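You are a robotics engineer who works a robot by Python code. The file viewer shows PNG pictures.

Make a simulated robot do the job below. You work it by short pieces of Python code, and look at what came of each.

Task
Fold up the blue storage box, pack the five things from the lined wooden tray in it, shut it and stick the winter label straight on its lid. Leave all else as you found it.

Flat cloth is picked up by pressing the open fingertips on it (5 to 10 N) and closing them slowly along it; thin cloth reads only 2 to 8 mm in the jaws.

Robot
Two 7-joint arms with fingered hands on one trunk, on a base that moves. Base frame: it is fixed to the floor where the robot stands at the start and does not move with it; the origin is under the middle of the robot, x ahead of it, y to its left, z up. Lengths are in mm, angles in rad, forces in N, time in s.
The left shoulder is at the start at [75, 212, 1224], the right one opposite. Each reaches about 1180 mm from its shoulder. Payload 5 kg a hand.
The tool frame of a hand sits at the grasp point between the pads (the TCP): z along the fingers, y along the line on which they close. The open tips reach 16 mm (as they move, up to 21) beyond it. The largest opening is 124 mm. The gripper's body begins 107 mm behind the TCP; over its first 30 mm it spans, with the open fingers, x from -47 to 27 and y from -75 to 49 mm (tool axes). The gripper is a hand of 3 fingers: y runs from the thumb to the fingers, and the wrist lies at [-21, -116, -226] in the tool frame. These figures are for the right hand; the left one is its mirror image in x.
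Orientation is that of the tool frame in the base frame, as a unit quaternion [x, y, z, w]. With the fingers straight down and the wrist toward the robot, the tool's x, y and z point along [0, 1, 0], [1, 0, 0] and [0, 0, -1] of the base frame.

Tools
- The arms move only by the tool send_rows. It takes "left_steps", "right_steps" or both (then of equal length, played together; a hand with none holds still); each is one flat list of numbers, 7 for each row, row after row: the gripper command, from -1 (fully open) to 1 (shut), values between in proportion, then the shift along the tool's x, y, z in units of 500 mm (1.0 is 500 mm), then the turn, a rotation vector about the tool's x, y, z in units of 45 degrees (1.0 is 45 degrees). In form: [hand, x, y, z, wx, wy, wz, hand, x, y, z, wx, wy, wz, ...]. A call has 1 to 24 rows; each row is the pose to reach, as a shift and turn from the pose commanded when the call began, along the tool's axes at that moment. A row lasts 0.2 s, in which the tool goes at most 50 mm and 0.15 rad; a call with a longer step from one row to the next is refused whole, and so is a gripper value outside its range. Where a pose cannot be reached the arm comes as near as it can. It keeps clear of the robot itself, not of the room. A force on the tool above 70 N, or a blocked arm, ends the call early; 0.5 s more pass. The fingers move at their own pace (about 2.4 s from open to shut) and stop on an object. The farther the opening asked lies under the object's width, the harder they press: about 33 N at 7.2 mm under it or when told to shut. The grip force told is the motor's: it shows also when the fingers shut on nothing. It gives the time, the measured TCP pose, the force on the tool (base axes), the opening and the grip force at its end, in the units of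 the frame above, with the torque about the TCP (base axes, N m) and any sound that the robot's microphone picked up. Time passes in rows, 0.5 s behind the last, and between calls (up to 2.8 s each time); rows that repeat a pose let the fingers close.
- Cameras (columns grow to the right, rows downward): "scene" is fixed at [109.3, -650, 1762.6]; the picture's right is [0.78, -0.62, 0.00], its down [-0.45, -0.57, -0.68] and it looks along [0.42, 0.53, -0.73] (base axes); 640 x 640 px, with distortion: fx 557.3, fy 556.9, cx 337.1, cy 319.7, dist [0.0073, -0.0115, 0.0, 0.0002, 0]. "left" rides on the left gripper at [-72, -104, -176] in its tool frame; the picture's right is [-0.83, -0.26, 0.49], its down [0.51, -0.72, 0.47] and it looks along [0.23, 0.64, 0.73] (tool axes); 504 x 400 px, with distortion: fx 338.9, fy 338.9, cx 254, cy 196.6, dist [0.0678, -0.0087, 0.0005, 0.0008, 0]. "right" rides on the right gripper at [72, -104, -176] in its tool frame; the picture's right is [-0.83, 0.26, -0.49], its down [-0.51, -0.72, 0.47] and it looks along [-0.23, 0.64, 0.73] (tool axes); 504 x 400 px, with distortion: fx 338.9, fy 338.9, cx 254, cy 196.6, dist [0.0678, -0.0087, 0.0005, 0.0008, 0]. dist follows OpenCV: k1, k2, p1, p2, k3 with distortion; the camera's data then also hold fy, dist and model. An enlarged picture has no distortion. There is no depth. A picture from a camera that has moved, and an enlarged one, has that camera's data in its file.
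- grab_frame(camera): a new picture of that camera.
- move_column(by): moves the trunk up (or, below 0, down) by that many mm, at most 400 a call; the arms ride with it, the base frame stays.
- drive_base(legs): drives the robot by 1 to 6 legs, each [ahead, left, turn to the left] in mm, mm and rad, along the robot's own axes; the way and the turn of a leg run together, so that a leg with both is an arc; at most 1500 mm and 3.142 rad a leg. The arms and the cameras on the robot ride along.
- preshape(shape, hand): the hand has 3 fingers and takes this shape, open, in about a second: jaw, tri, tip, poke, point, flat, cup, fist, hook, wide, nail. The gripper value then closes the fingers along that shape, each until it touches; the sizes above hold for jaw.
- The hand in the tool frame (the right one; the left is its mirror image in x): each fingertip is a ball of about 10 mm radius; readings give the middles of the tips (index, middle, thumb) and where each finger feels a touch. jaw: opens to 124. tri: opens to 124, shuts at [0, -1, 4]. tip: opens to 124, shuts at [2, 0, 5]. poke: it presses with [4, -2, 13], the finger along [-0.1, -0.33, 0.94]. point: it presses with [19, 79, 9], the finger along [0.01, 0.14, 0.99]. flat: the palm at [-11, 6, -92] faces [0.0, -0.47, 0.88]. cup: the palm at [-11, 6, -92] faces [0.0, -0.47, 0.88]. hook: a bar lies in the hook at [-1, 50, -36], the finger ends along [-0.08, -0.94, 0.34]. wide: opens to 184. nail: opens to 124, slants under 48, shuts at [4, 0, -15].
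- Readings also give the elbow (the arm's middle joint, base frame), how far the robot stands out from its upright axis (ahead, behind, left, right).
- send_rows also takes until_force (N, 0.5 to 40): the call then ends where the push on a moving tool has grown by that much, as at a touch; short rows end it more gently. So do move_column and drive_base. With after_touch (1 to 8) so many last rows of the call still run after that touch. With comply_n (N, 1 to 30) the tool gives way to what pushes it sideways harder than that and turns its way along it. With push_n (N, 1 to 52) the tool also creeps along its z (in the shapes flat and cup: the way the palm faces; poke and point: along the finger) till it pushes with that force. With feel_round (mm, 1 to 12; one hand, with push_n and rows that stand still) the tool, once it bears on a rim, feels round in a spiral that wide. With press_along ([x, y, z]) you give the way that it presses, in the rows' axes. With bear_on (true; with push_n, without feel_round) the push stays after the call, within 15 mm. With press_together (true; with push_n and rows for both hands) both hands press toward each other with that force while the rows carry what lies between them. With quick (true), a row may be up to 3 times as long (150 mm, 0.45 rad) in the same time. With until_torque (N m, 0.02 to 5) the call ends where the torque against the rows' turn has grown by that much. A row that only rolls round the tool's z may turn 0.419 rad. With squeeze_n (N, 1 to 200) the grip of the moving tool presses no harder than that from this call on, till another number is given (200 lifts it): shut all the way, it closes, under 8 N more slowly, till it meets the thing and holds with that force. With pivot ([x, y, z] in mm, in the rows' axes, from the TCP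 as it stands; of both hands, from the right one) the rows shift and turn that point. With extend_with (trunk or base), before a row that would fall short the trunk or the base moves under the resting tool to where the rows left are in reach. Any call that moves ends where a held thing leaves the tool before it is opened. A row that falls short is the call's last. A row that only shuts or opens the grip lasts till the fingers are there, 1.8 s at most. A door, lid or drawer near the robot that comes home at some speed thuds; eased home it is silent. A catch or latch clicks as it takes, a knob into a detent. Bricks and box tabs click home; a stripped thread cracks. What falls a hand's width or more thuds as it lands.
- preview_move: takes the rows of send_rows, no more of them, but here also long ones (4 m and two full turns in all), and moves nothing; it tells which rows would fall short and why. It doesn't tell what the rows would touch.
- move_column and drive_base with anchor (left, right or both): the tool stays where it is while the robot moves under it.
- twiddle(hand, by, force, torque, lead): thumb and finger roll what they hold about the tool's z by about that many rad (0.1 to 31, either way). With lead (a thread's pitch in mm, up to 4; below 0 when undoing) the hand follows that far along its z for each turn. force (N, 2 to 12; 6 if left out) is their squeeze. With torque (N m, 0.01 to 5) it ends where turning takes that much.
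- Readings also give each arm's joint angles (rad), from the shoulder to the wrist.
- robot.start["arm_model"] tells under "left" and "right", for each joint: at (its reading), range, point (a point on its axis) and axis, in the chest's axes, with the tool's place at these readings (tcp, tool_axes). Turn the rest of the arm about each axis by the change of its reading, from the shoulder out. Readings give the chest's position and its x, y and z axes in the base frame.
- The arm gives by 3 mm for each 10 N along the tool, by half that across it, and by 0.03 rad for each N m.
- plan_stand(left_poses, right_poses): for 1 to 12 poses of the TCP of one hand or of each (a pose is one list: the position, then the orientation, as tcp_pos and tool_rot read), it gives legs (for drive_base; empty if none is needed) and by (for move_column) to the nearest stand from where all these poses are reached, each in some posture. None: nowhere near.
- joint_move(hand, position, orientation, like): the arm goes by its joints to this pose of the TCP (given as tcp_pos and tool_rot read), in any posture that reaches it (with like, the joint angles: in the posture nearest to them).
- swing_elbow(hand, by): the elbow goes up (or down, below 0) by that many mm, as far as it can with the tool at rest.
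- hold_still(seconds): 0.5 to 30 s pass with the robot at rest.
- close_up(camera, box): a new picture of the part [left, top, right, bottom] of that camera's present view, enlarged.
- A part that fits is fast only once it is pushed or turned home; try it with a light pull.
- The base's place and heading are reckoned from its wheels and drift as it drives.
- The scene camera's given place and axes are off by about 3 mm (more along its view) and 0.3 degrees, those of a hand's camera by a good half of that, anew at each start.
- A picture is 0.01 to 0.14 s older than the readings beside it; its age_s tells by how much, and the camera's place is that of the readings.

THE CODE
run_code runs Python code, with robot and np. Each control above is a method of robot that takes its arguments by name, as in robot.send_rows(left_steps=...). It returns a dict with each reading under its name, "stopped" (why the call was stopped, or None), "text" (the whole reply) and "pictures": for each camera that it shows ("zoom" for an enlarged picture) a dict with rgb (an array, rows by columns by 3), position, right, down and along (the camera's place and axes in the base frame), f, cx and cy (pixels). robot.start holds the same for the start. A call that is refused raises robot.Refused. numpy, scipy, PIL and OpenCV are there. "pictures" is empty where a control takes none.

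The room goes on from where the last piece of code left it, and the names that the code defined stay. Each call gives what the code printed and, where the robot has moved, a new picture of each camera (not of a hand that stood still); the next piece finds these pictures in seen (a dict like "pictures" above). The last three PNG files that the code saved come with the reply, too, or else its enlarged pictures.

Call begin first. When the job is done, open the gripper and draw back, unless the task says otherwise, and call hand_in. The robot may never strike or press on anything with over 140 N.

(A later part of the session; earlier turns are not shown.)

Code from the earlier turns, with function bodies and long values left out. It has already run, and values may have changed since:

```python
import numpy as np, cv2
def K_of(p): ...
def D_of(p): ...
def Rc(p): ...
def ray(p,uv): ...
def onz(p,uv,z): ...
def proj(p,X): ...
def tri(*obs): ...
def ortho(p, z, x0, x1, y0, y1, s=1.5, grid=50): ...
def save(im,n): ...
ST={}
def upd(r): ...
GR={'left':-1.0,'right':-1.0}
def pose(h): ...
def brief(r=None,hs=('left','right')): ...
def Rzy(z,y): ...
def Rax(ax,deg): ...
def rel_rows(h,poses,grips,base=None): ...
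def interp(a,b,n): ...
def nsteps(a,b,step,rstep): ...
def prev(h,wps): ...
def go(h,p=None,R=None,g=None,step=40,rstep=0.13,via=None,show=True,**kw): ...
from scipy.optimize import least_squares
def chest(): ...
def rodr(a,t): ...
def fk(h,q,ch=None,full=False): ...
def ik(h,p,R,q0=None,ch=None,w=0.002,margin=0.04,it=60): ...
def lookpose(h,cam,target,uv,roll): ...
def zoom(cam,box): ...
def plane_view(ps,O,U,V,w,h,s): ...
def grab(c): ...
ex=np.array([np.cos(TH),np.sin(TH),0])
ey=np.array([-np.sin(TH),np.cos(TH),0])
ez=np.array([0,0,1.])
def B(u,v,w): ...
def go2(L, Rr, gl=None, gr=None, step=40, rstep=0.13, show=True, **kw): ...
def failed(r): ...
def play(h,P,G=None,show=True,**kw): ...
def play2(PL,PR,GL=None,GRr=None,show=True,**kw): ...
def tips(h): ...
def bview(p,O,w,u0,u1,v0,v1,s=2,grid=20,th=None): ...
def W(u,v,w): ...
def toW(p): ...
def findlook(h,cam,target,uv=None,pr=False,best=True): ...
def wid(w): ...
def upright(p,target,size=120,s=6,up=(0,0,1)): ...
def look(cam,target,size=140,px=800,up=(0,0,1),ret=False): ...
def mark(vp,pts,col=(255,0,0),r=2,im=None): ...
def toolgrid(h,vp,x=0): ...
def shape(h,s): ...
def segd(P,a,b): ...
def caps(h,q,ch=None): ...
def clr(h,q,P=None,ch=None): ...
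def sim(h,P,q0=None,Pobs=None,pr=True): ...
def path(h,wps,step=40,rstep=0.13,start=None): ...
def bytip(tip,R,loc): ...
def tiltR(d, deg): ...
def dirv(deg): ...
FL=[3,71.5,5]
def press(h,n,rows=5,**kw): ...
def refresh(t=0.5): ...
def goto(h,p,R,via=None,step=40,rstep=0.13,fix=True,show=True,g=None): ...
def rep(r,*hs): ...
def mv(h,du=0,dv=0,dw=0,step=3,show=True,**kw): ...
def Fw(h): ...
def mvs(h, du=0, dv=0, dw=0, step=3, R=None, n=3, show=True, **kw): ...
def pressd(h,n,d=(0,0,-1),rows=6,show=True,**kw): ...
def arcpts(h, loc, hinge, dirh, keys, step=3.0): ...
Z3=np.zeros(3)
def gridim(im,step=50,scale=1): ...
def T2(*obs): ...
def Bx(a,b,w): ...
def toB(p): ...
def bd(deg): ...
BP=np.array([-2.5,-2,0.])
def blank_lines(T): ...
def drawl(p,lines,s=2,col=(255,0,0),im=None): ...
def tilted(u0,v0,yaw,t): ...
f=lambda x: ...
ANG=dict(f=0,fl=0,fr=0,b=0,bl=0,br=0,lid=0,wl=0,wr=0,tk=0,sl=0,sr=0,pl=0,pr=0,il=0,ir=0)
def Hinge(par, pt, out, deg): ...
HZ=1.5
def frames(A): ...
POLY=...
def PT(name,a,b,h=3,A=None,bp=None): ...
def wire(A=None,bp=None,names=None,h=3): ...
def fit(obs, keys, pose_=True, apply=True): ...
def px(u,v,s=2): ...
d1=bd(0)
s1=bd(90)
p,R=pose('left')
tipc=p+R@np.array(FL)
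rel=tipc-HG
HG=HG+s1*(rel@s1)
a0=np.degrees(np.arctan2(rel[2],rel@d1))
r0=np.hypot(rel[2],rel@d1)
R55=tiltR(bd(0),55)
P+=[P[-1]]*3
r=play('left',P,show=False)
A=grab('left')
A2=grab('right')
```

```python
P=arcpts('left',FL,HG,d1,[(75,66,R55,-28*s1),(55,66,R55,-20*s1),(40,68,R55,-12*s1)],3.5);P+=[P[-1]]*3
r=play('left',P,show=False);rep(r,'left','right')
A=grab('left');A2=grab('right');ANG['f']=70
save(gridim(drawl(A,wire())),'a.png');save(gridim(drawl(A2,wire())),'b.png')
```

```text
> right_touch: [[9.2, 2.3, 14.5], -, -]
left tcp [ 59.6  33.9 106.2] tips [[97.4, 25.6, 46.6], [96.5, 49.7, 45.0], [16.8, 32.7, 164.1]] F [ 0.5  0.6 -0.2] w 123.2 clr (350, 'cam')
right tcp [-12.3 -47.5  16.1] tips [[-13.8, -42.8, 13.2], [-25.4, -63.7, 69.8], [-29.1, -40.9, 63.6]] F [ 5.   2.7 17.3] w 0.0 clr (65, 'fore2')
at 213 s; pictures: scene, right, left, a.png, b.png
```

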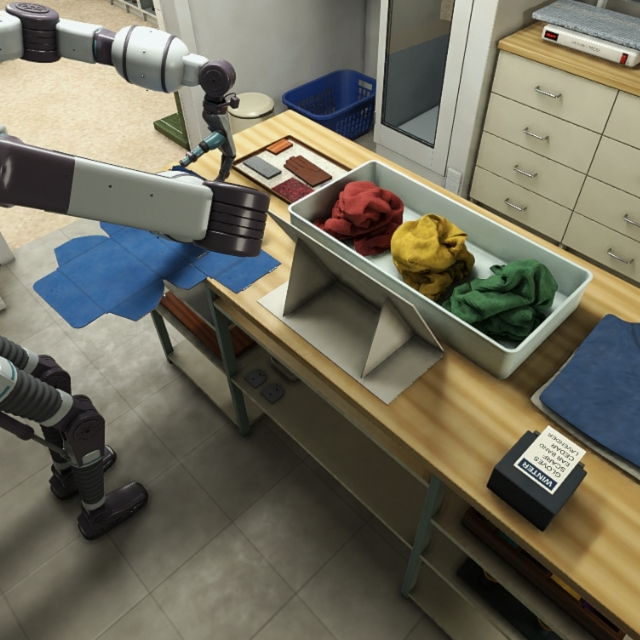

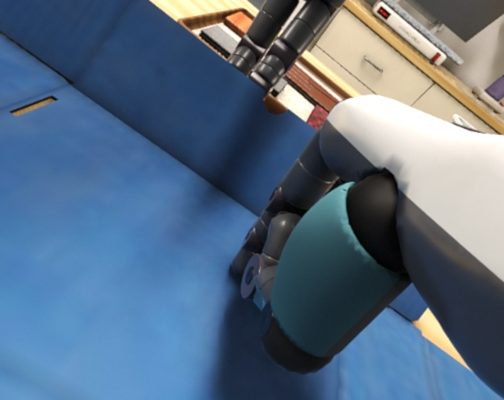

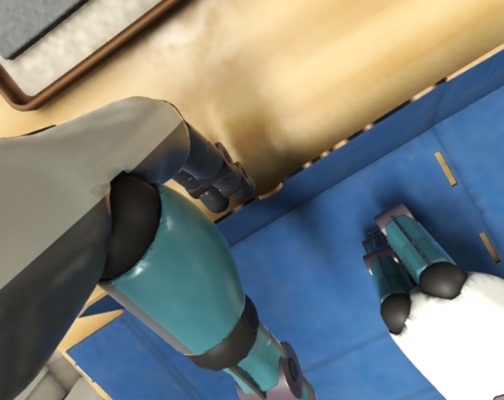

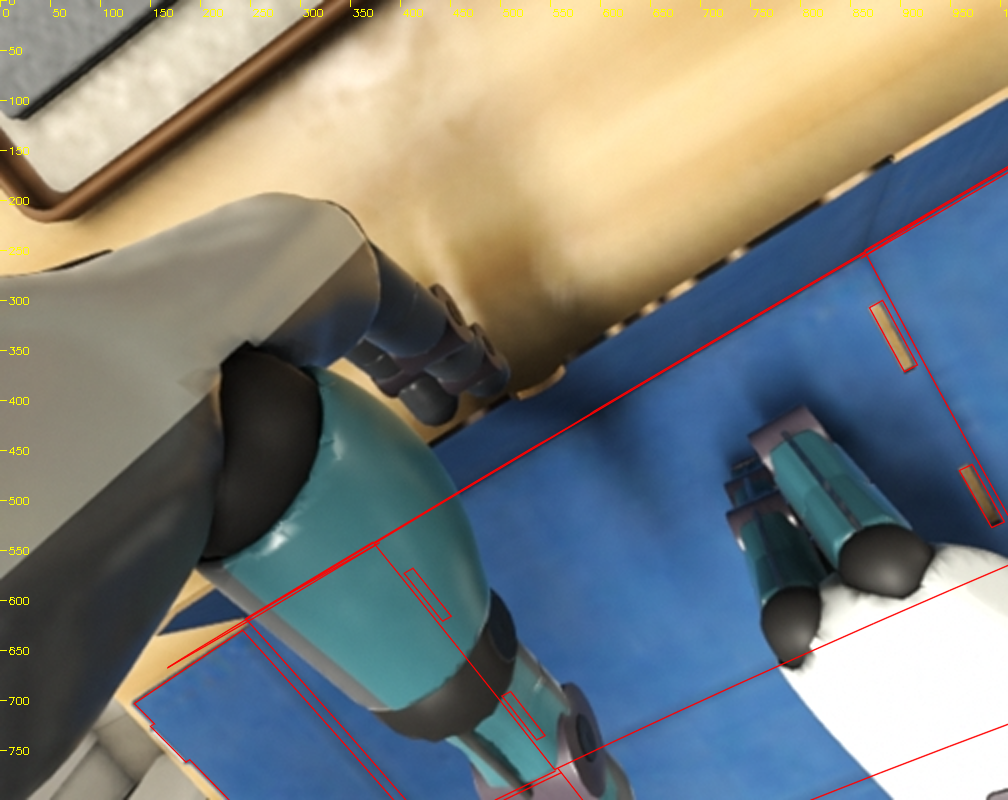

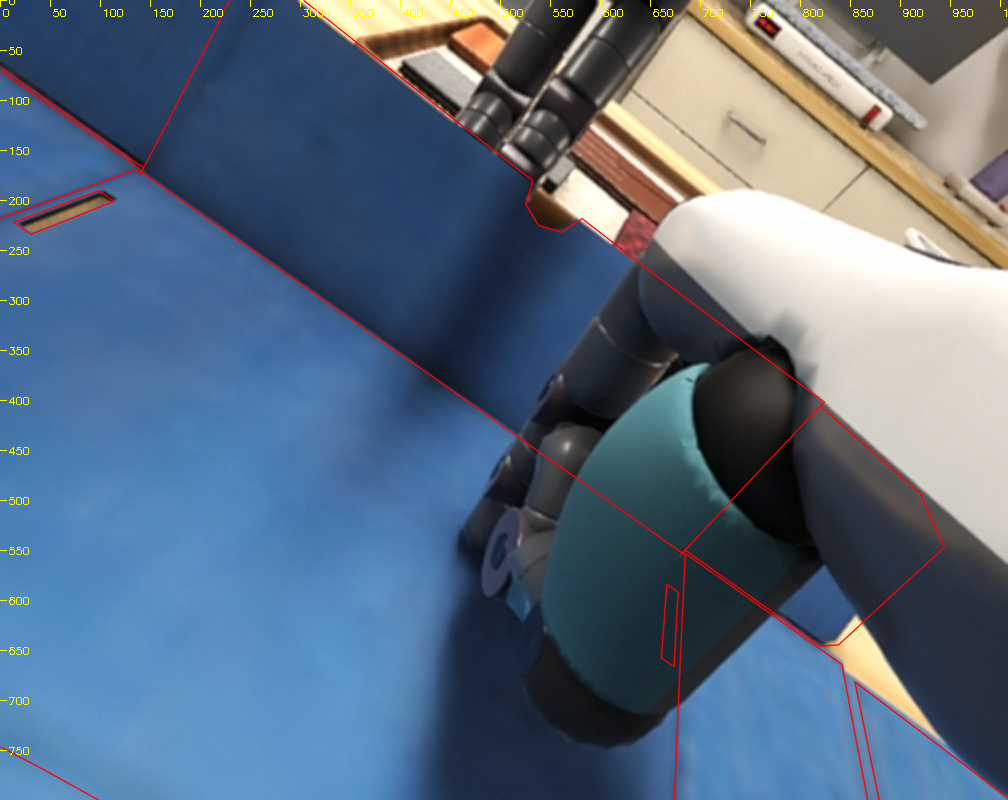

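```python
fit([(A,'base',(60,-122),px(877,304)),(A,'base',(27,-122),px(911,370)),(A,'base',(-60,-122),px(997,524)),(A,'f',(164,-125),px(893,163)),(A,'f',(164,-11),px(567,369)),(A,'il',(74,296),px(133,703)),
     (A2,'base',(60,122),px(108,196)),(A2,'base',(27,122),px(25,226)),(A2,'f',(164,125),px(290,-1)),(A2,'f',(164,11),px(533,188))],['f'])
print(r['text'])
```

```text
pose [-35.2   2.6   2.1] {'f': 56.7} res mm [ 0.3  0.5  0.5 -0.2  0.4  1.   2.2 -1.3 -0.4 -2.8 -0.2 -0.8 -0.4 -0.3 -0.8  0.2 -4.7 -4.5 -0.5 -0.5]
time_s: 213.1
left_tcp_pos: [635.3, 621.5, 906.2]
left_tool_rot: [0.578, 0.672, -0.353, -0.3]
left_ft_force: [0.4, 0.6, -0.2]
left_mean force: [-0.07, -0.08, 0.01]
left_torque: [-0.01, 0.0, 0.02]
left_grip_width: 123.2
left_grip_force: 0.0
left_shape: jaw
left_fingertips: [[-9.4, 70.4, 3.3], [14.7, 71.6, 4.1], [0.1, -72.0, 2.1]]
left_joint angles: [1.557, 0.424, -1.639, 1.288, 1.651, -1.538, 0.888]
left_elbow: [419.9, 936.3, 1234.5]
right_tcp_pos: [573.2, 532.4, 816.1]
right_tool_rot: [0.596, 0.795, 0.091, 0.065]
right_ft_force: [4.7, 3.3, 17.3]
right_mean force: [3.41, 1.55, 16.85]
right_still pressing with: 18
right_torque: [0.28, -0.09, -0.05]
right_grip_width: 0.0
right_grip_force: 0.0
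right_shape: poke
right_fingertips: [[4.9, -1.3, 2.7], [-13.5, -3.3, -55.9], [9.6, -4.5, -49.7]]
right_touch: [[9.2, 2.3, 14.5], -, -]
right_joint angles: [1.41, 0.703, -1.957, 2.086, 0.014, -1.208, 1.758]
right_elbow: [438.9, 61.1, 1187.8]
left joints allow a turn about the tool's z of: [1.92, -1.396]
trunk travel left (down, up): [-533.0, 31.0]
robot x, y, heading: [-2.4, 510.8, 0.119]
stands out: [827.0, 260.0, 460.0, 583.0]
chest position: [11.8, 508.7, 1354.5]
chest axes: [[0.9647, 0.1167, -0.2362], [-0.1201, 0.9928, -0.0001], [0.2345, 0.0285, 0.9717]]
at 213 s; pictures: none, as the robot has not moved
```

```python
def Fm(h,r):
    F=np.array(r.get(h+'_mean force',r[h+'_ft_force']));return np.array([F@ex,F@ey,F[2]])
def rep(r,*hs):
    if r['stopped']: print('STOP:',r['stopped'][:150])
    for ln in r['text'].split('\n'):
        if any(w in ln.lower() for w in('sound','heard','click','thud','crack','short','touch')): print('  >',ln[:260])
    for h in hs:
        print(h,'tcp',toB(pose(h)[0]).round(1),'tips',toB(tips(h)).round(1).tolist(),'F',Fm(h,r).round(1),'w',ST[h+'_grip_width'],'clr',clr(h,ST[h+'_joint angles']))
def slide(h,d,n,step=5):
    p,R=pose(h);P=path(h,[(p+d,R)],step=step)+[(p+d,R)]*2
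    r=play(h,P,show=False,push_n=n,press_along=[float(t) for t in R.T@-ez]);rep(r,h);return r
r=pressd('right',4,rows=5)
r=slide('right',B(-55,5,0),4)
r=pressd('right',18,bear_on=True,rows=7)
R50=tiltR(bd(0),50)
P=arcpts('left',FL,HG,d1,[(40,68,R55,-12*s1),(75,64,R55,-8*s1),(114,64,R50,-8*s1)],4.5);P+=[P[-1]]*3
r=play('left',P,show=False);rep(r,'left','right')
A=grab('left');A2=grab('right');ANG['f']=125
save(gridim(drawl(A,wire())),'a.png');save(gridim(drawl(A2,wire())),'b.png')
```

```text
> right_touch: [[11.0, -10.4, 9.3], -, -]
right tcp [ 17.  -50.4  15.9] tips [[5.7, -45.4, 15.7], [4.0, -65.7, 69.9], [1.7, -44.5, 62.7]] F [1.6 0.  5.4] w 0.0 clr (66, 'fore2')
  > right_touch: [[7.9, 6.2, 13.9], -, -]
right tcp [-37.5 -44.5  15.4] tips [[-37.2, -40.7, 11.3], [-50.7, -59.7, 69.4], [-53.7, -37.9, 63.1]] F [ 1.6 -0.6  4.8] w 0.0 clr (96, 'fore2')
  > right_touch: [[7.8, 4.4, 15.3], -, -]
right tcp [-37.9 -44.4  15.6] tips [[-37.3, -39.6, 11.5], [-51.3, -60.1, 69.4], [-54.4, -38.3, 63.3]] F [ 0.6 -1.9 16.4] w 0.0 clr (100, 'fore2')
  > left_touch: [-, [10.6, 72.9, 14.8], -]
  > right_touch: [[9.7, -0.4, 12.8], -, -]
left tcp [ 14.9  34.1 118.7] tips [[56.9, 26.7, 63.0], [56.8, 49.9, 63.1], [-34.6, 33.9, 172.6]] F [4.1 0.6 1.3] w 121.6 clr (320, 'cam')
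right tcp [-37.7 -43.1  15.8] tips [[-40.5, -38.4, 12.8], [-51.2, -58.6, 69.6], [-53.1, -37.4, 63.5]] F [ 1.2 -1.4 18.5] w 0.0 clr (99, 'fore2')
at 224 s; pictures: scene, right, left, a.png, b.png
```

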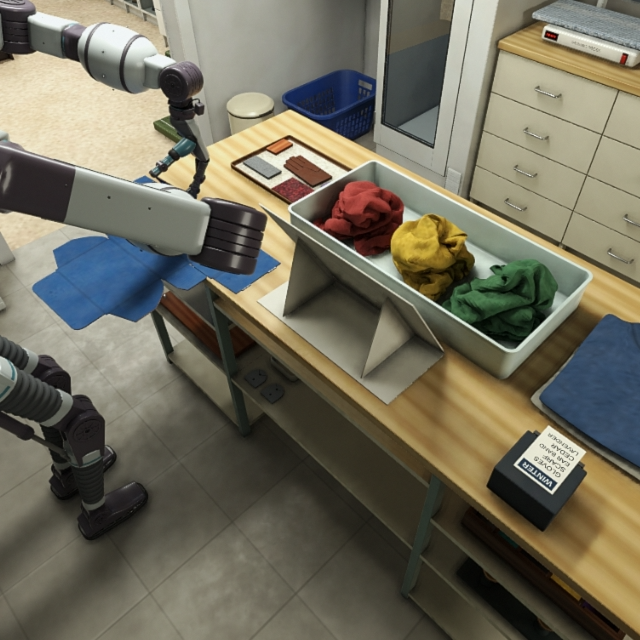

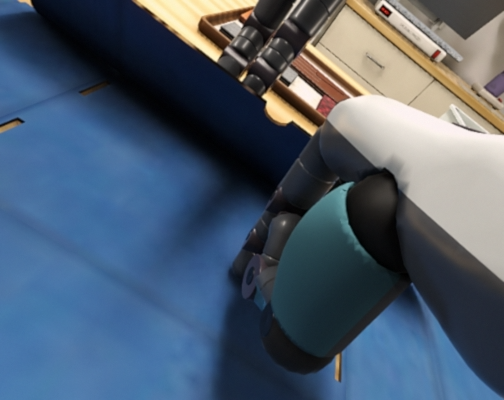

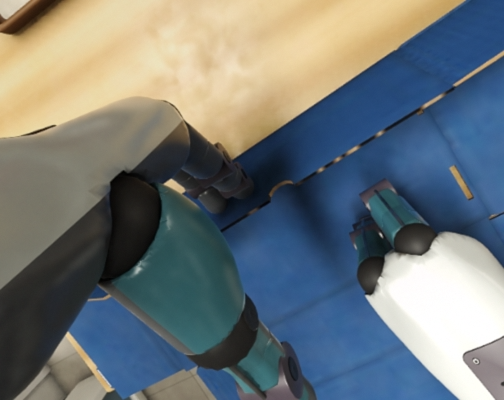

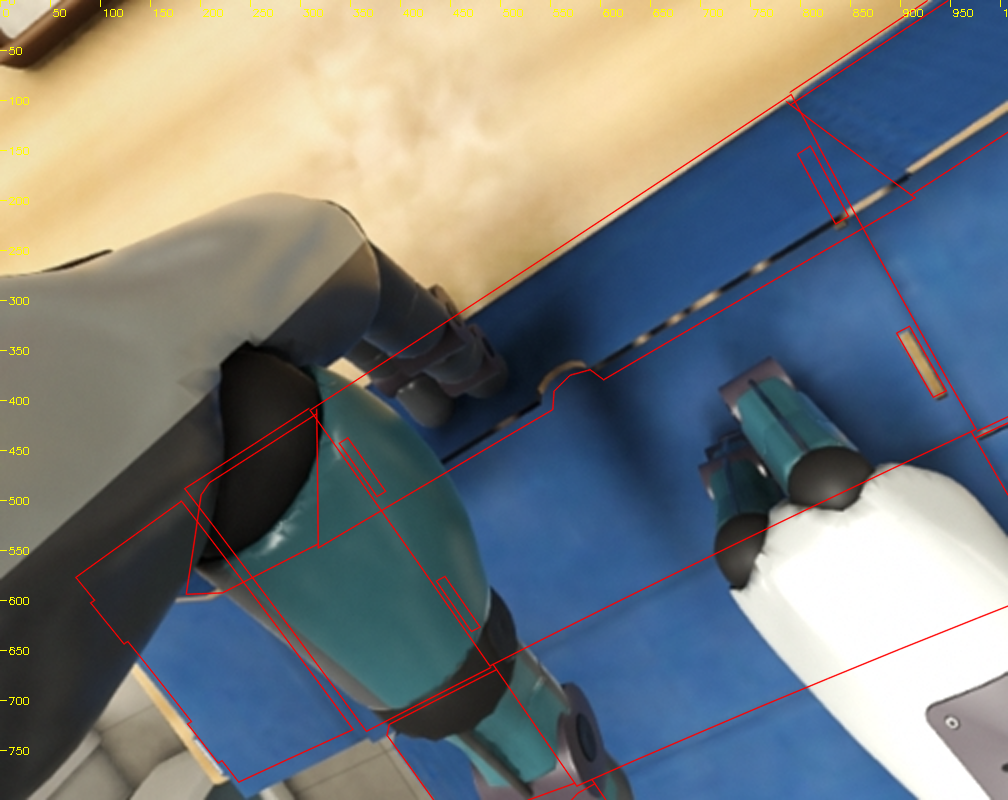

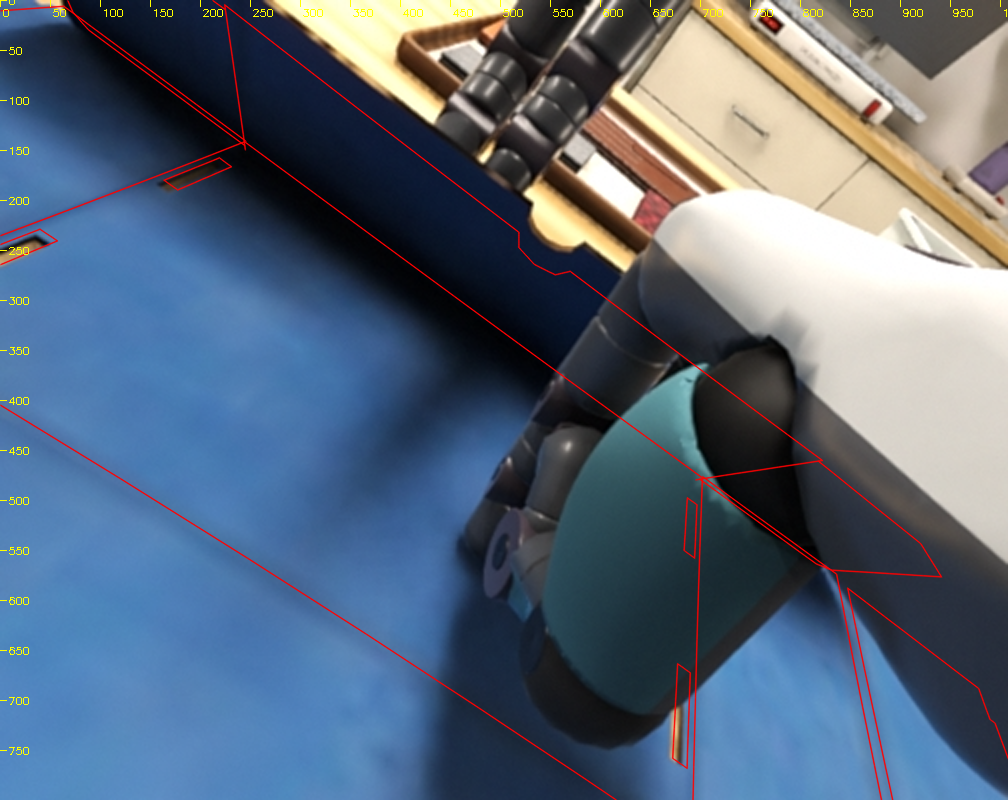

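```python
fit([(A,'base',(-27,-122),px(904,331)),(A,'base',(-60,-122),px(942,398)),(A,'f',(164,-125),px(909,178)),(A,'f',(164,-11),px(590,370)),(A,'f',(164,11),px(543,399)),(A,'il',(-74,296),px(245,796)),
     (A2,'base',(-27,122),px(42,242)),(A2,'f',(164,11),px(533,203)),(A2,'f',(164,-11),px(584,241))],['f'])
P=arcpts('left',FL,HG,d1,[(114,64,R50,-8*s1),(123,64,R50,-8*s1)],3);P+=[P[-1]]*3
r=play('left',P,show=False);rep(r,'left')
Ah=grab('left');Ah2=grab('right')
P=arcpts('left',FL,HG,d1,[(123,64,R50,-8*s1),(62,66,R50,-8*s1)],5);P+=[P[-1]]*3
r=play('left',P,show=False);rep(r,'left','right')
A=grab('left');A2=grab('right');ANG['f']=90
save(gridim(drawl(A,wire())),'a.png');save(gridim(drawl(Ah,wire({**ANG,'f':126}))),'b.png')
```

```text
pose [-38.6   2.9   2.8] {'f': 116.5} res mm [ 0.5  0.8  0.3 -0.5 -0.1 -1.5  0.3 -0.9 -1.7  0.2  0.4 -2.4 -2.8 -0.8 -0.5  2.  -0.5  2.2]
  > left_touch: [-, [10.3, 74.6, 16.6], -]
  > right_touch: [[10.1, -6.0, 11.5], -, -]
left tcp [  9.1  31.7 114.4] tips [[50.8, 23.6, 58.6], [50.8, 45.9, 56.4], [-40.2, 32.5, 168.4]] F [2.2 1.  3.5] w 122.9 clr (314, 'cam')
  > right_touch: [[10.5, -5.7, 11.5], -, -]
left tcp [ 72.2  29.6 114.5] tips [[114.3, 19.2, 57.2], [113.3, 43.9, 55.2], [23.4, 30.2, 169.1]] F [-0.1 -0.  -0.1] w 121.5 clr (337, 'cam')
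right tcp [-33.3 -44.1  15.3] tips [[-41.0, -39.2, 14.2], [-46.8, -59.4, 69.2], [-49.6, -38.2, 63.6]] F [ 4.6 -1.  17.7] w 0.0 clr (98, 'fore2')
at 230 s; pictures: scene, left, a.png, b.png
```

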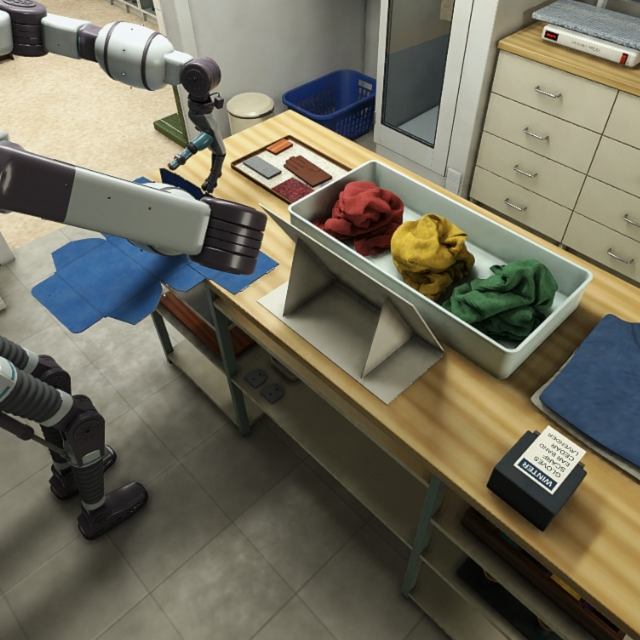

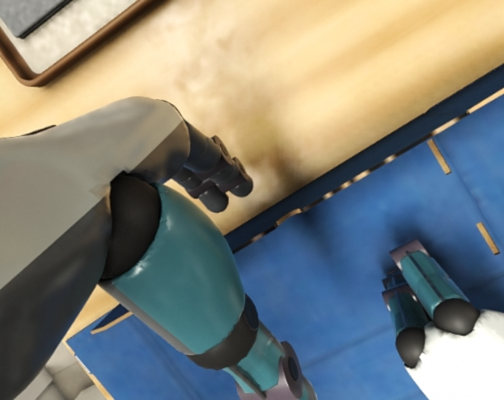

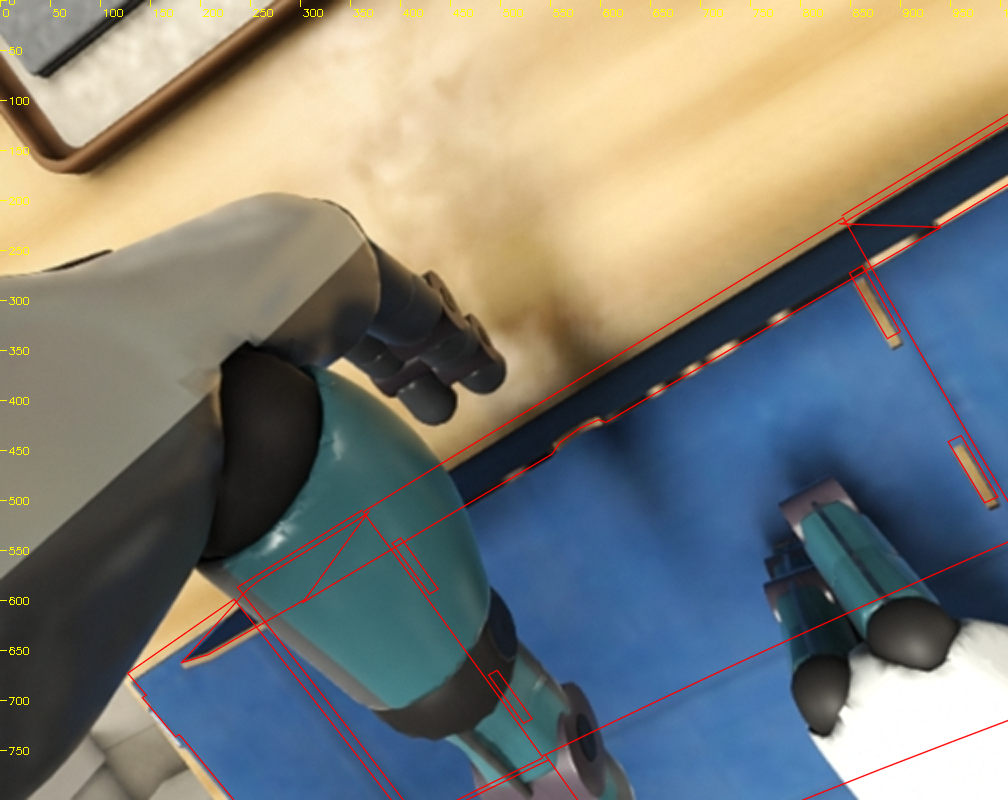

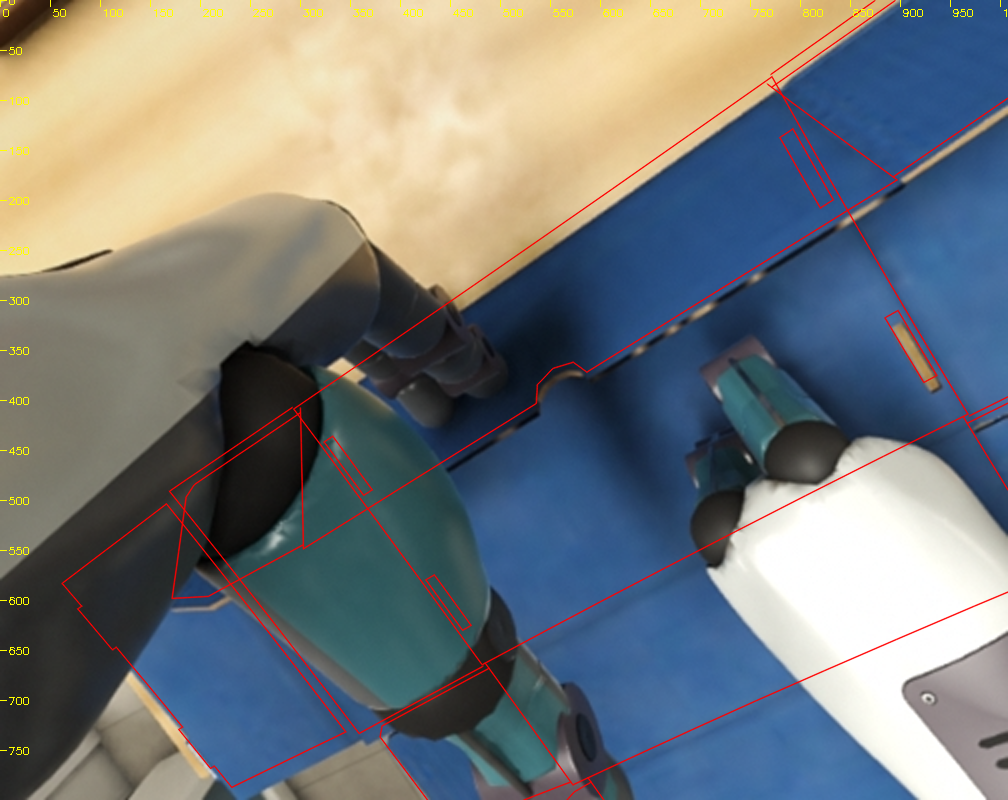

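```python
fit([(A,'base',(-27,-122),px(956,443)),(A,'base',(-60,-122),px(994,507)),(A,'base',(27,-122),px(896,346)),(A,'f',(164,-125),px(937,226)),(A,'f',(164,-11),px(608,421)),(A,'f',(164,11),px(556,449)),(A,'il',(74,296),px(130,681))],['f'])
Rg=tiltR(bd(0),8)
tp=PT('f',142,45,1.5);print(toB(tp))
r=goto('left',tp+B(0,0,60),Rg,via=[(pose('left')[0]+B(10,10,50),pose('left')[1])],g=wid(70))
r=goto('left',tp,Rg,step=15)
save(drawl(grab('left'),wire()),'a.png')
```

```text
pose [-42.5   2.9   2.7] {'f': 87.0} res mm [ 1.2  1.1  0.5 -0.3  0.9 -1.7  0.9  0.1 -1.5  0.  -2.4  1.8  0.6 -1.3]
[84.61 45.   61.92]
  > right_touch: [[10.7, -5.5, 11.1], -, -]
left tcp [ 84.5  45.1 120.8] tips [[128.7, 37.3, 109.9], [128.6, 60.7, 109.6], [38.2, 44.4, 123.1]] F [-0.2 -0.2  0.1] w 68.7 clr (319, 'cam')
  > right_touch: [[9.8, -7.9, 11.3], -, -]
left tcp [84.8 45.3 62.3] tips [[129.1, 37.5, 51.6], [129.0, 60.9, 51.5], [38.5, 44.6, 64.3]] F [ 0.3  0.1 -0.4] w 68.7 clr (317, 'cam')
at 234 s; pictures: scene, left, a.png
```

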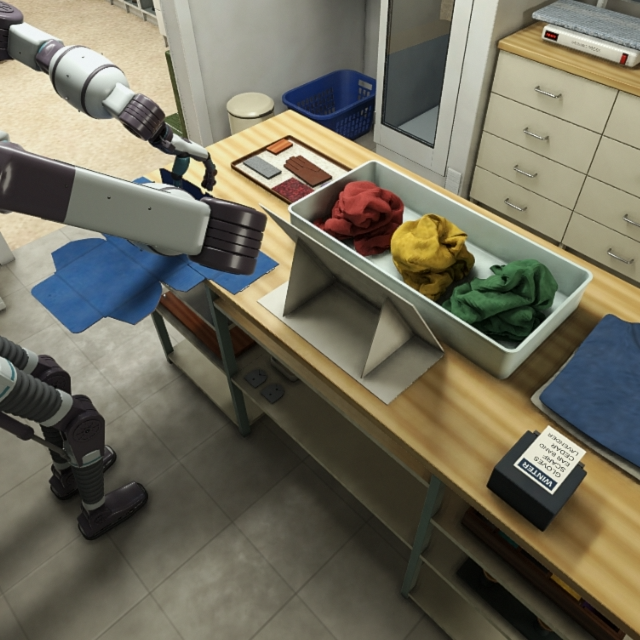

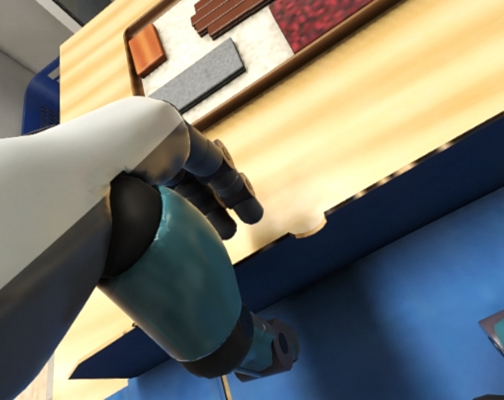

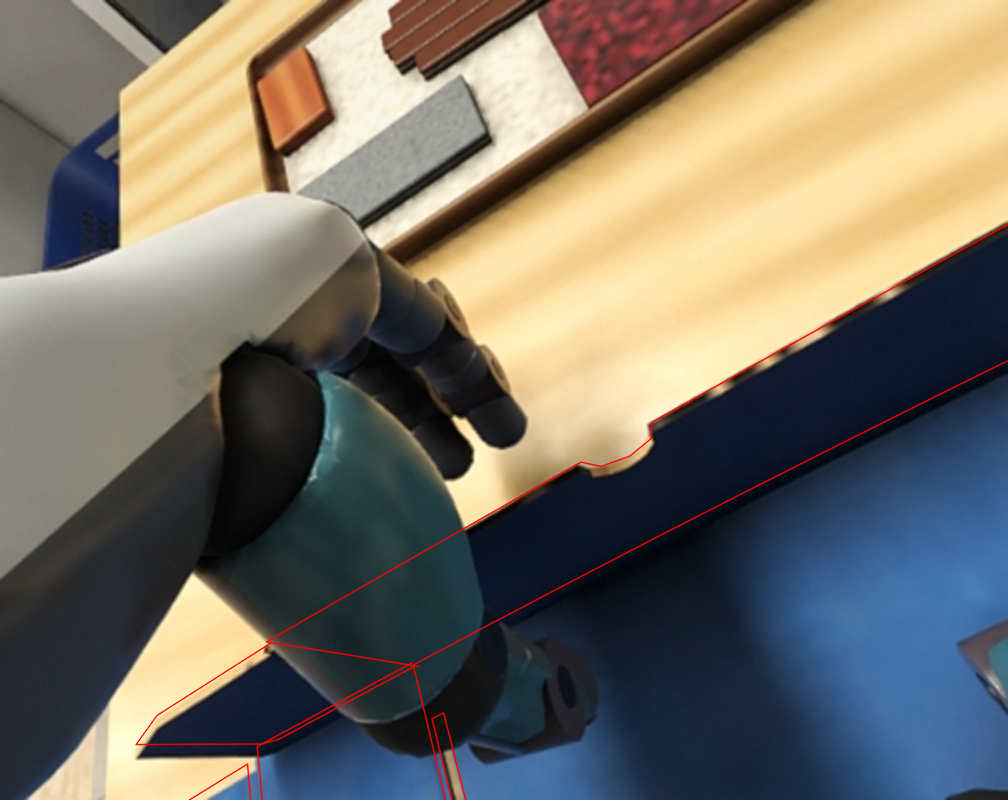

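```python
def grip(h,g,n=1,show=True,**kw):
    GR[h]=g;r=upd(robot.send_rows(**{h+'_steps':[g,0,0,0,0,0,0]*n},**kw))
    if show: rep(r,h);print('  gf',ST[h+'_grip_force'])
    return r
r=grip('left',1,3,squeeze_n=18)
r=mvs('right',dw=14,step=4)
r=mvs('left',du=40,step=4)
save(grab('right')['rgb'],'a.png')
```

```text
> left_touch: [[-9.0, -0.6, 6.0], [14.7, -1.2, 5.1], [0.3, -5.4, 2.8]]
  > right_touch: [[8.1, 3.6, 15.5], -, -]
left tcp [85.2 45.  62.3] tips [[90.1, 36.4, 57.1], [90.8, 59.7, 56.9], [73.8, 45.1, 61.1]] F [0.3 0.3 0.2] w 0.0 clr (316, 'cam')
  gf 17.7
  > left_touch: [[-8.6, -1.2, 5.1], [14.3, -2.7, 4.9], [-0.5, -4.7, 2.5]]
right tcp [-31.1 -44.7  21.9] tips [[-30.0, -39.4, 18.4], [-44.3, -59.8, 75.9], [-47.3, -39.3, 69.2]] F [ 0.1 -0.2 -0.1] w 0.0 clr (100, 'fore2')
  > left_touch: [[-9.1, -0.9, 4.1], [14.8, -1.6, 3.8], [-0.7, -3.5, 4.5]]
left tcp [126.5  44.4  62.4] tips [[131.4, 35.8, 57.2], [132.1, 59.0, 56.9], [114.5, 43.4, 61.2]] F [-0.2 -0.2 -0. ] w 0.0 clr (318, 'cam')
at 244 s; pictures: scene, right, left, a.png
```

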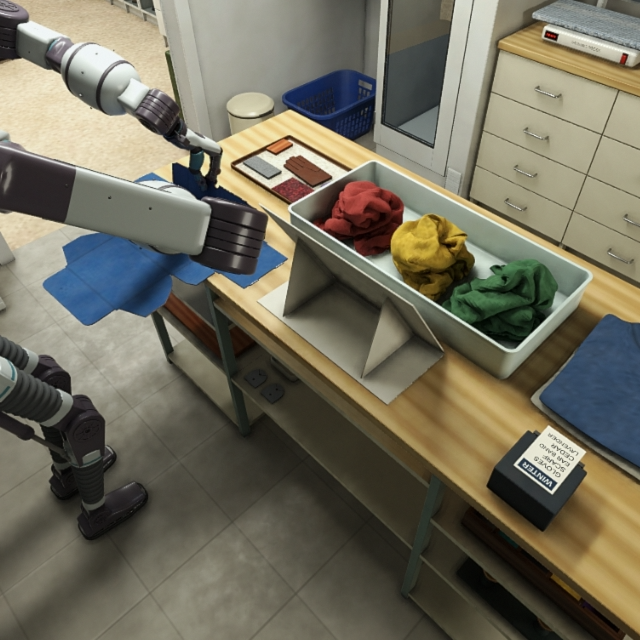

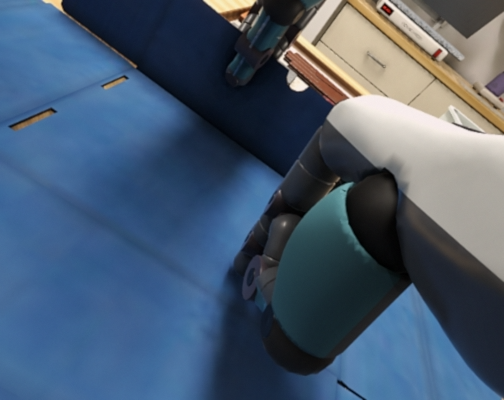

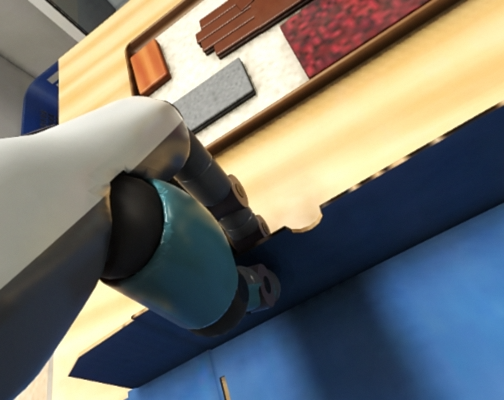

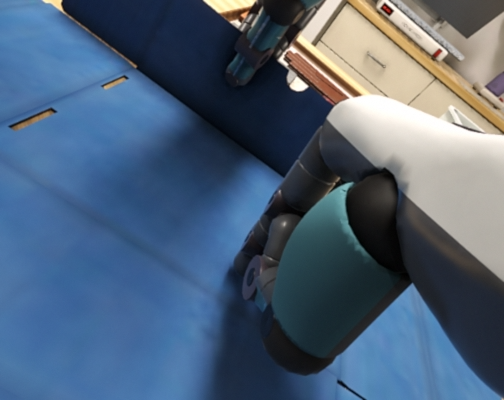

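```python
BP[0]+=41.3
r=goto('right',W(-90,-90,170),tiltR(dirv(15),10),via=[(pose('right')[0]+B(0,0,60),pose('right')[1])],fix=False)
def carry(h,bp1,step=6,dw=0):
    p,R=pose(h);loc=toB(p);bp0=BP.copy();P=[]
    n=int(max(np.hypot(*(np.array(bp1)-bp0)[:2])/step,abs(bp1[2]-bp0[2])/1.5,1))+1
    for t in np.arange(1,n+1)/n:
        BP[:]=bp0+(np.array(bp1)-bp0)*t;P.append((Bx(*loc)+ez*dw*t,Rax(ez,BP[2]-bp0[2])@R))
    P+=[P[-1]]*2;r=play(h,P,show=False);rep(r,h);return r
r=carry('left',[5,92,0])
r=grip('left',wid(60),2)
r=goto('left',*lookpose('left',Bx(-60,150,400),Bx(20,20,0),(379,190),220),via=[(pose('left')[0]+B(0,0,80),pose('left')[1])],fix=False)
```

```text
> left_touch: [[-8.6, -1.3, 3.8], [14.6, -0.4, 4.4], [-0.3, -4.3, 3.7]]
right tcp [-95.7 -90.4 173.4] tips [[-96.5, -85.3, 169.5], [-86.9, -102.3, 229.1], [-94.1, -82.6, 223.1]] F [-0.2 -0.1  0. ] w 0.0 clr (154, 'fore2')
  > left_touch: [[-8.5, -1.2, 4.2], [14.2, -2.7, 4.8], [-1.1, -3.3, 3.9]]
left tcp [84.3 45.4 60.1] tips [[88.8, 36.5, 54.8], [88.7, 60.7, 55.8], [72.2, 44.3, 58.9]] F [ 0.3 -0.4  2.4] w 0.0 clr (405, 'cam')
left tcp [84.9 45.6 59.3] tips [[122.7, 36.4, 48.8], [123.5, 60.4, 49.1], [44.1, 45.7, 62.2]] F [-0.1 -0.3  0.6] w 60.4 clr (405, 'cam')
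  gf 0.1
left tcp [ -7.2 171.4 194.4] tips [[25.9, 152.3, 178.3], [30.9, 174.8, 175.6], [-45.6, 181.8, 203.8]] F [-0.4 -0.1 -0. ] w 60.5 clr (596, 'cam')
at 254 s; pictures: scene, right, left
```

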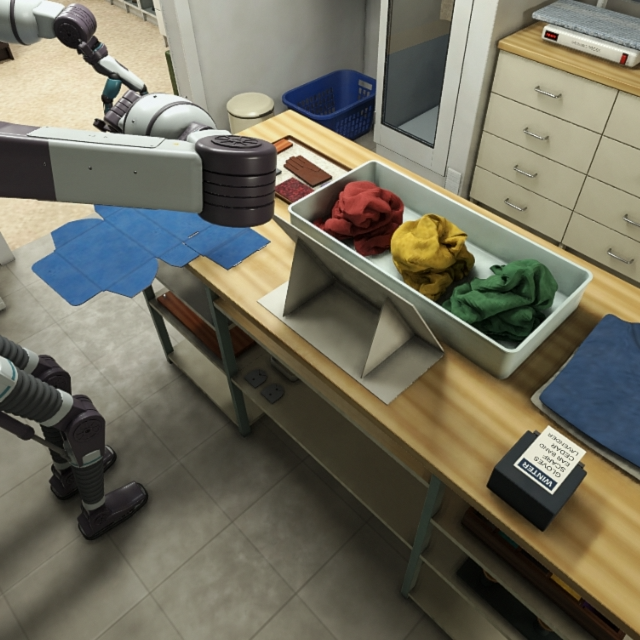

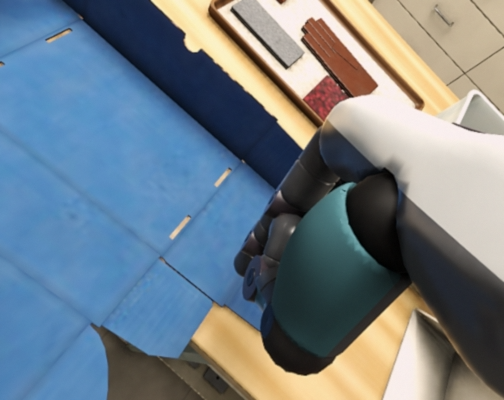

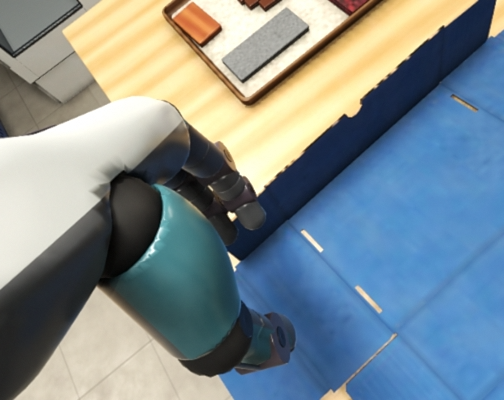

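```python
r=upd(robot.drive_base(legs=[[0,90,0]]));print(r['robot x, y, heading'],r['stopped']);refresh()
A=grab('left');A2=grab('right')
save(gridim(drawl(A,wire())),'a.png');save(gridim(drawl(A2,wire())),'b.png')
```

```text
[-8.4, 594.3, 0.12] None
at 256 s; pictures: scene, right, left, a.png, b.png
```

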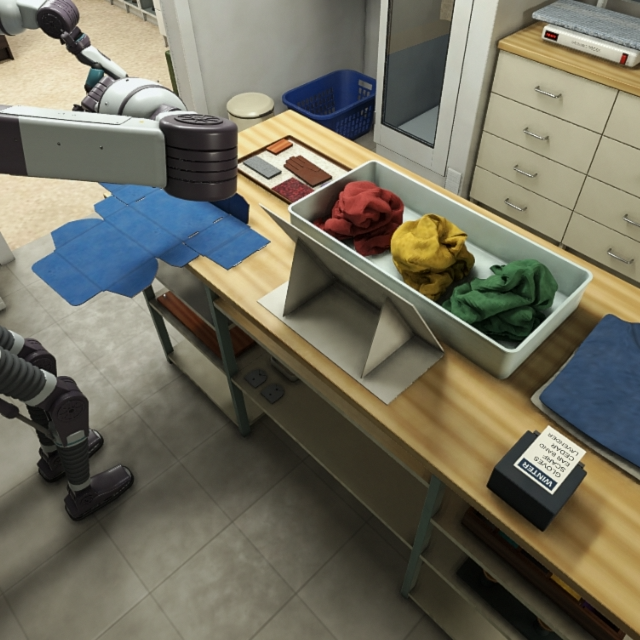

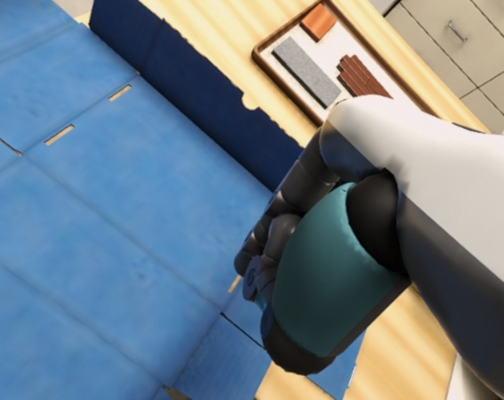

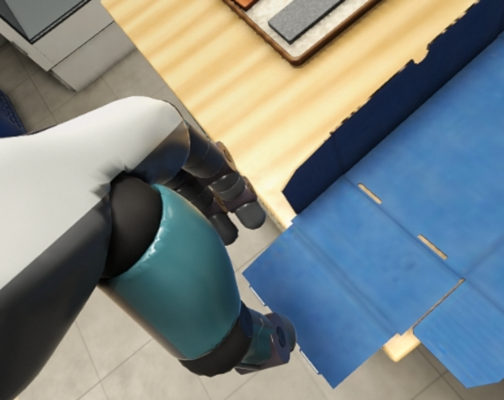

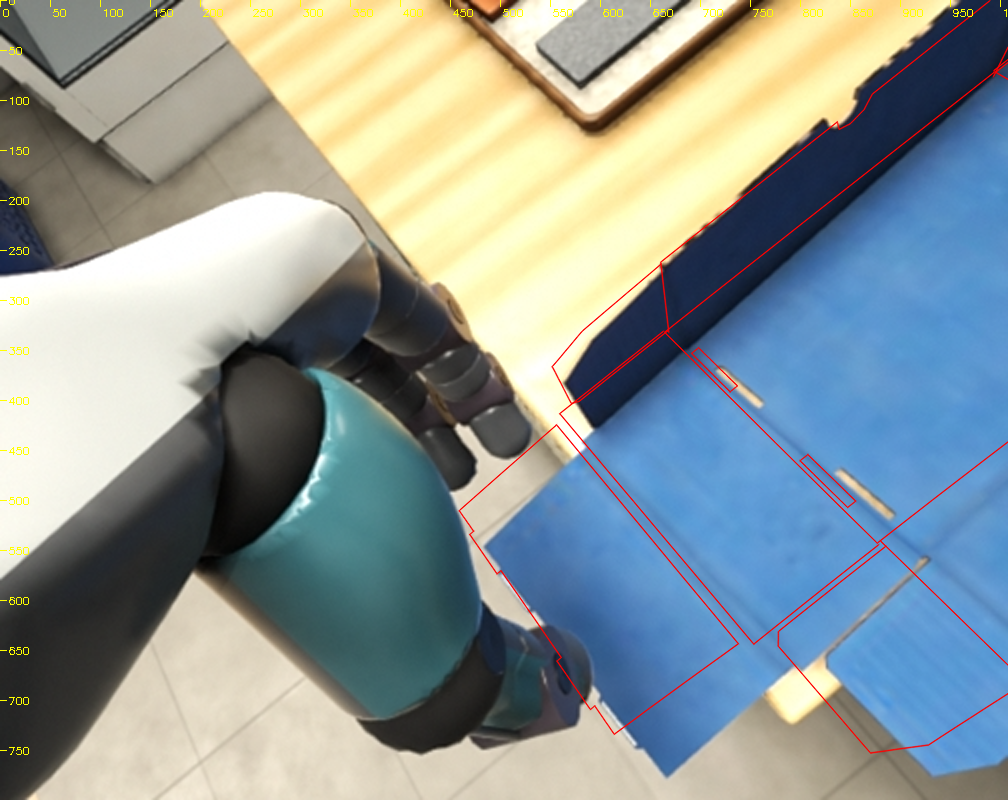

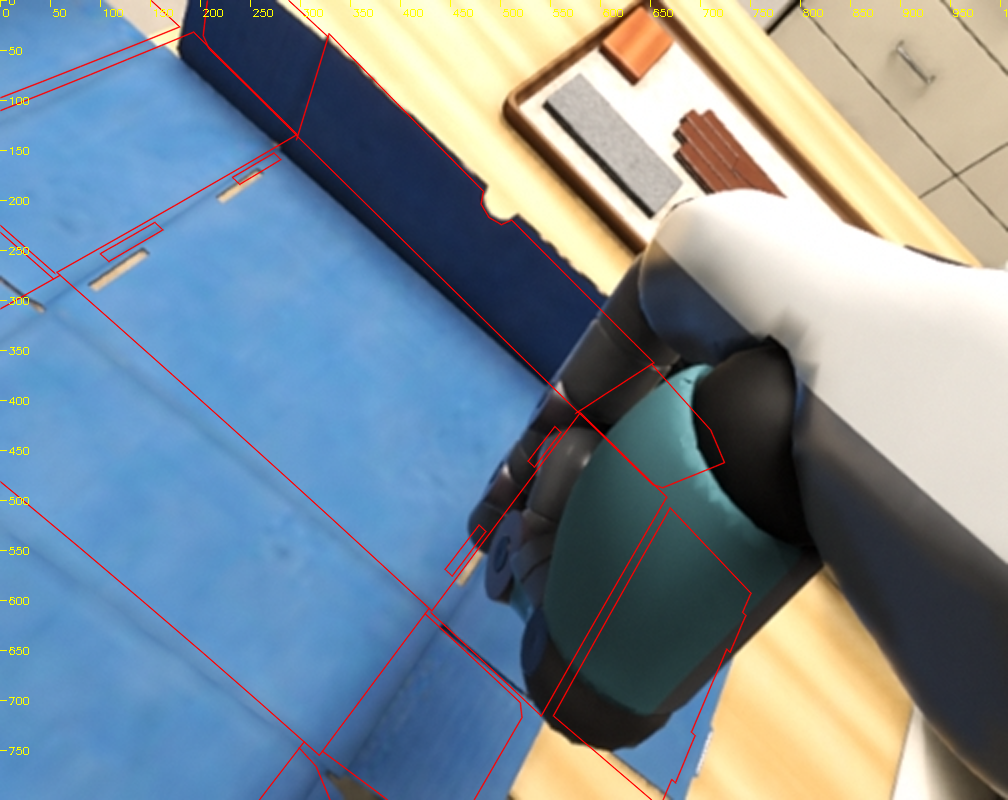

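```python
fit([(A,'base',(60,122),px(720,368)),(A,'base',(27,122),px(762,405)),(A,'base',(-27,122),px(839,471)),(A,'base',(-60,122),px(892,516)),(A,'il',(74,296),px(484,547)),(A,'il',(-74,296),px(668,777)),(A,'f',(164,11),px(825,122)),(A,'f',(164,-11),px(855,92)),(A,'f',(164,125),px(663,265)),
 (A2,'base',(60,122),px(261,172)),(A2,'base',(27,122),px(219,200)),(A2,'base',(-27,122),px(146,251)),(A2,'base',(-60,122),px(91,288)),(A2,'base',(-60,-122),px(459,583)),(A2,'f',(164,11),px(487,188)),(A2,'f',(164,-11),px(517,216))],['f'])
print(toW(onz(A,px(793,722),800)),toW(onz(A,px(205,0),800)),toW(onz(A2,px(512,795),800)))
```

```text
pose [-3.7 86.1  3.9] {'f': 76.0} res mm [-2.1 -0.2 -1.3 -0.1 -0.2  0.5  0.3  0.9  2.1 -0.3  0.6 -2.6  0.2 -2.1  1.6 -1.3 -0.9  0.9 -1.5 -0.8 -0.5 -0.4 -1.7  0.6 -0.6  0.5  1.   0.9 -0.3
 -0.7 -0.7 -1.2]
[-114.51  311.84    0.  ] [615.55 307.93   0.  ] [-115.59 -126.89    0.  ]
at 256 s; pictures: none, as the robot has not moved
```

```python
v0=look('left',PT('f',164,0),80,500);refresh(25);v1=look('left',PT('f',164,0),80,500)
save(np.hstack([gridim(v0['rgb']),gridim(v1['rgb'])]),'a.png')
```

```text
at 281 s; pictures: scene, a.png
```

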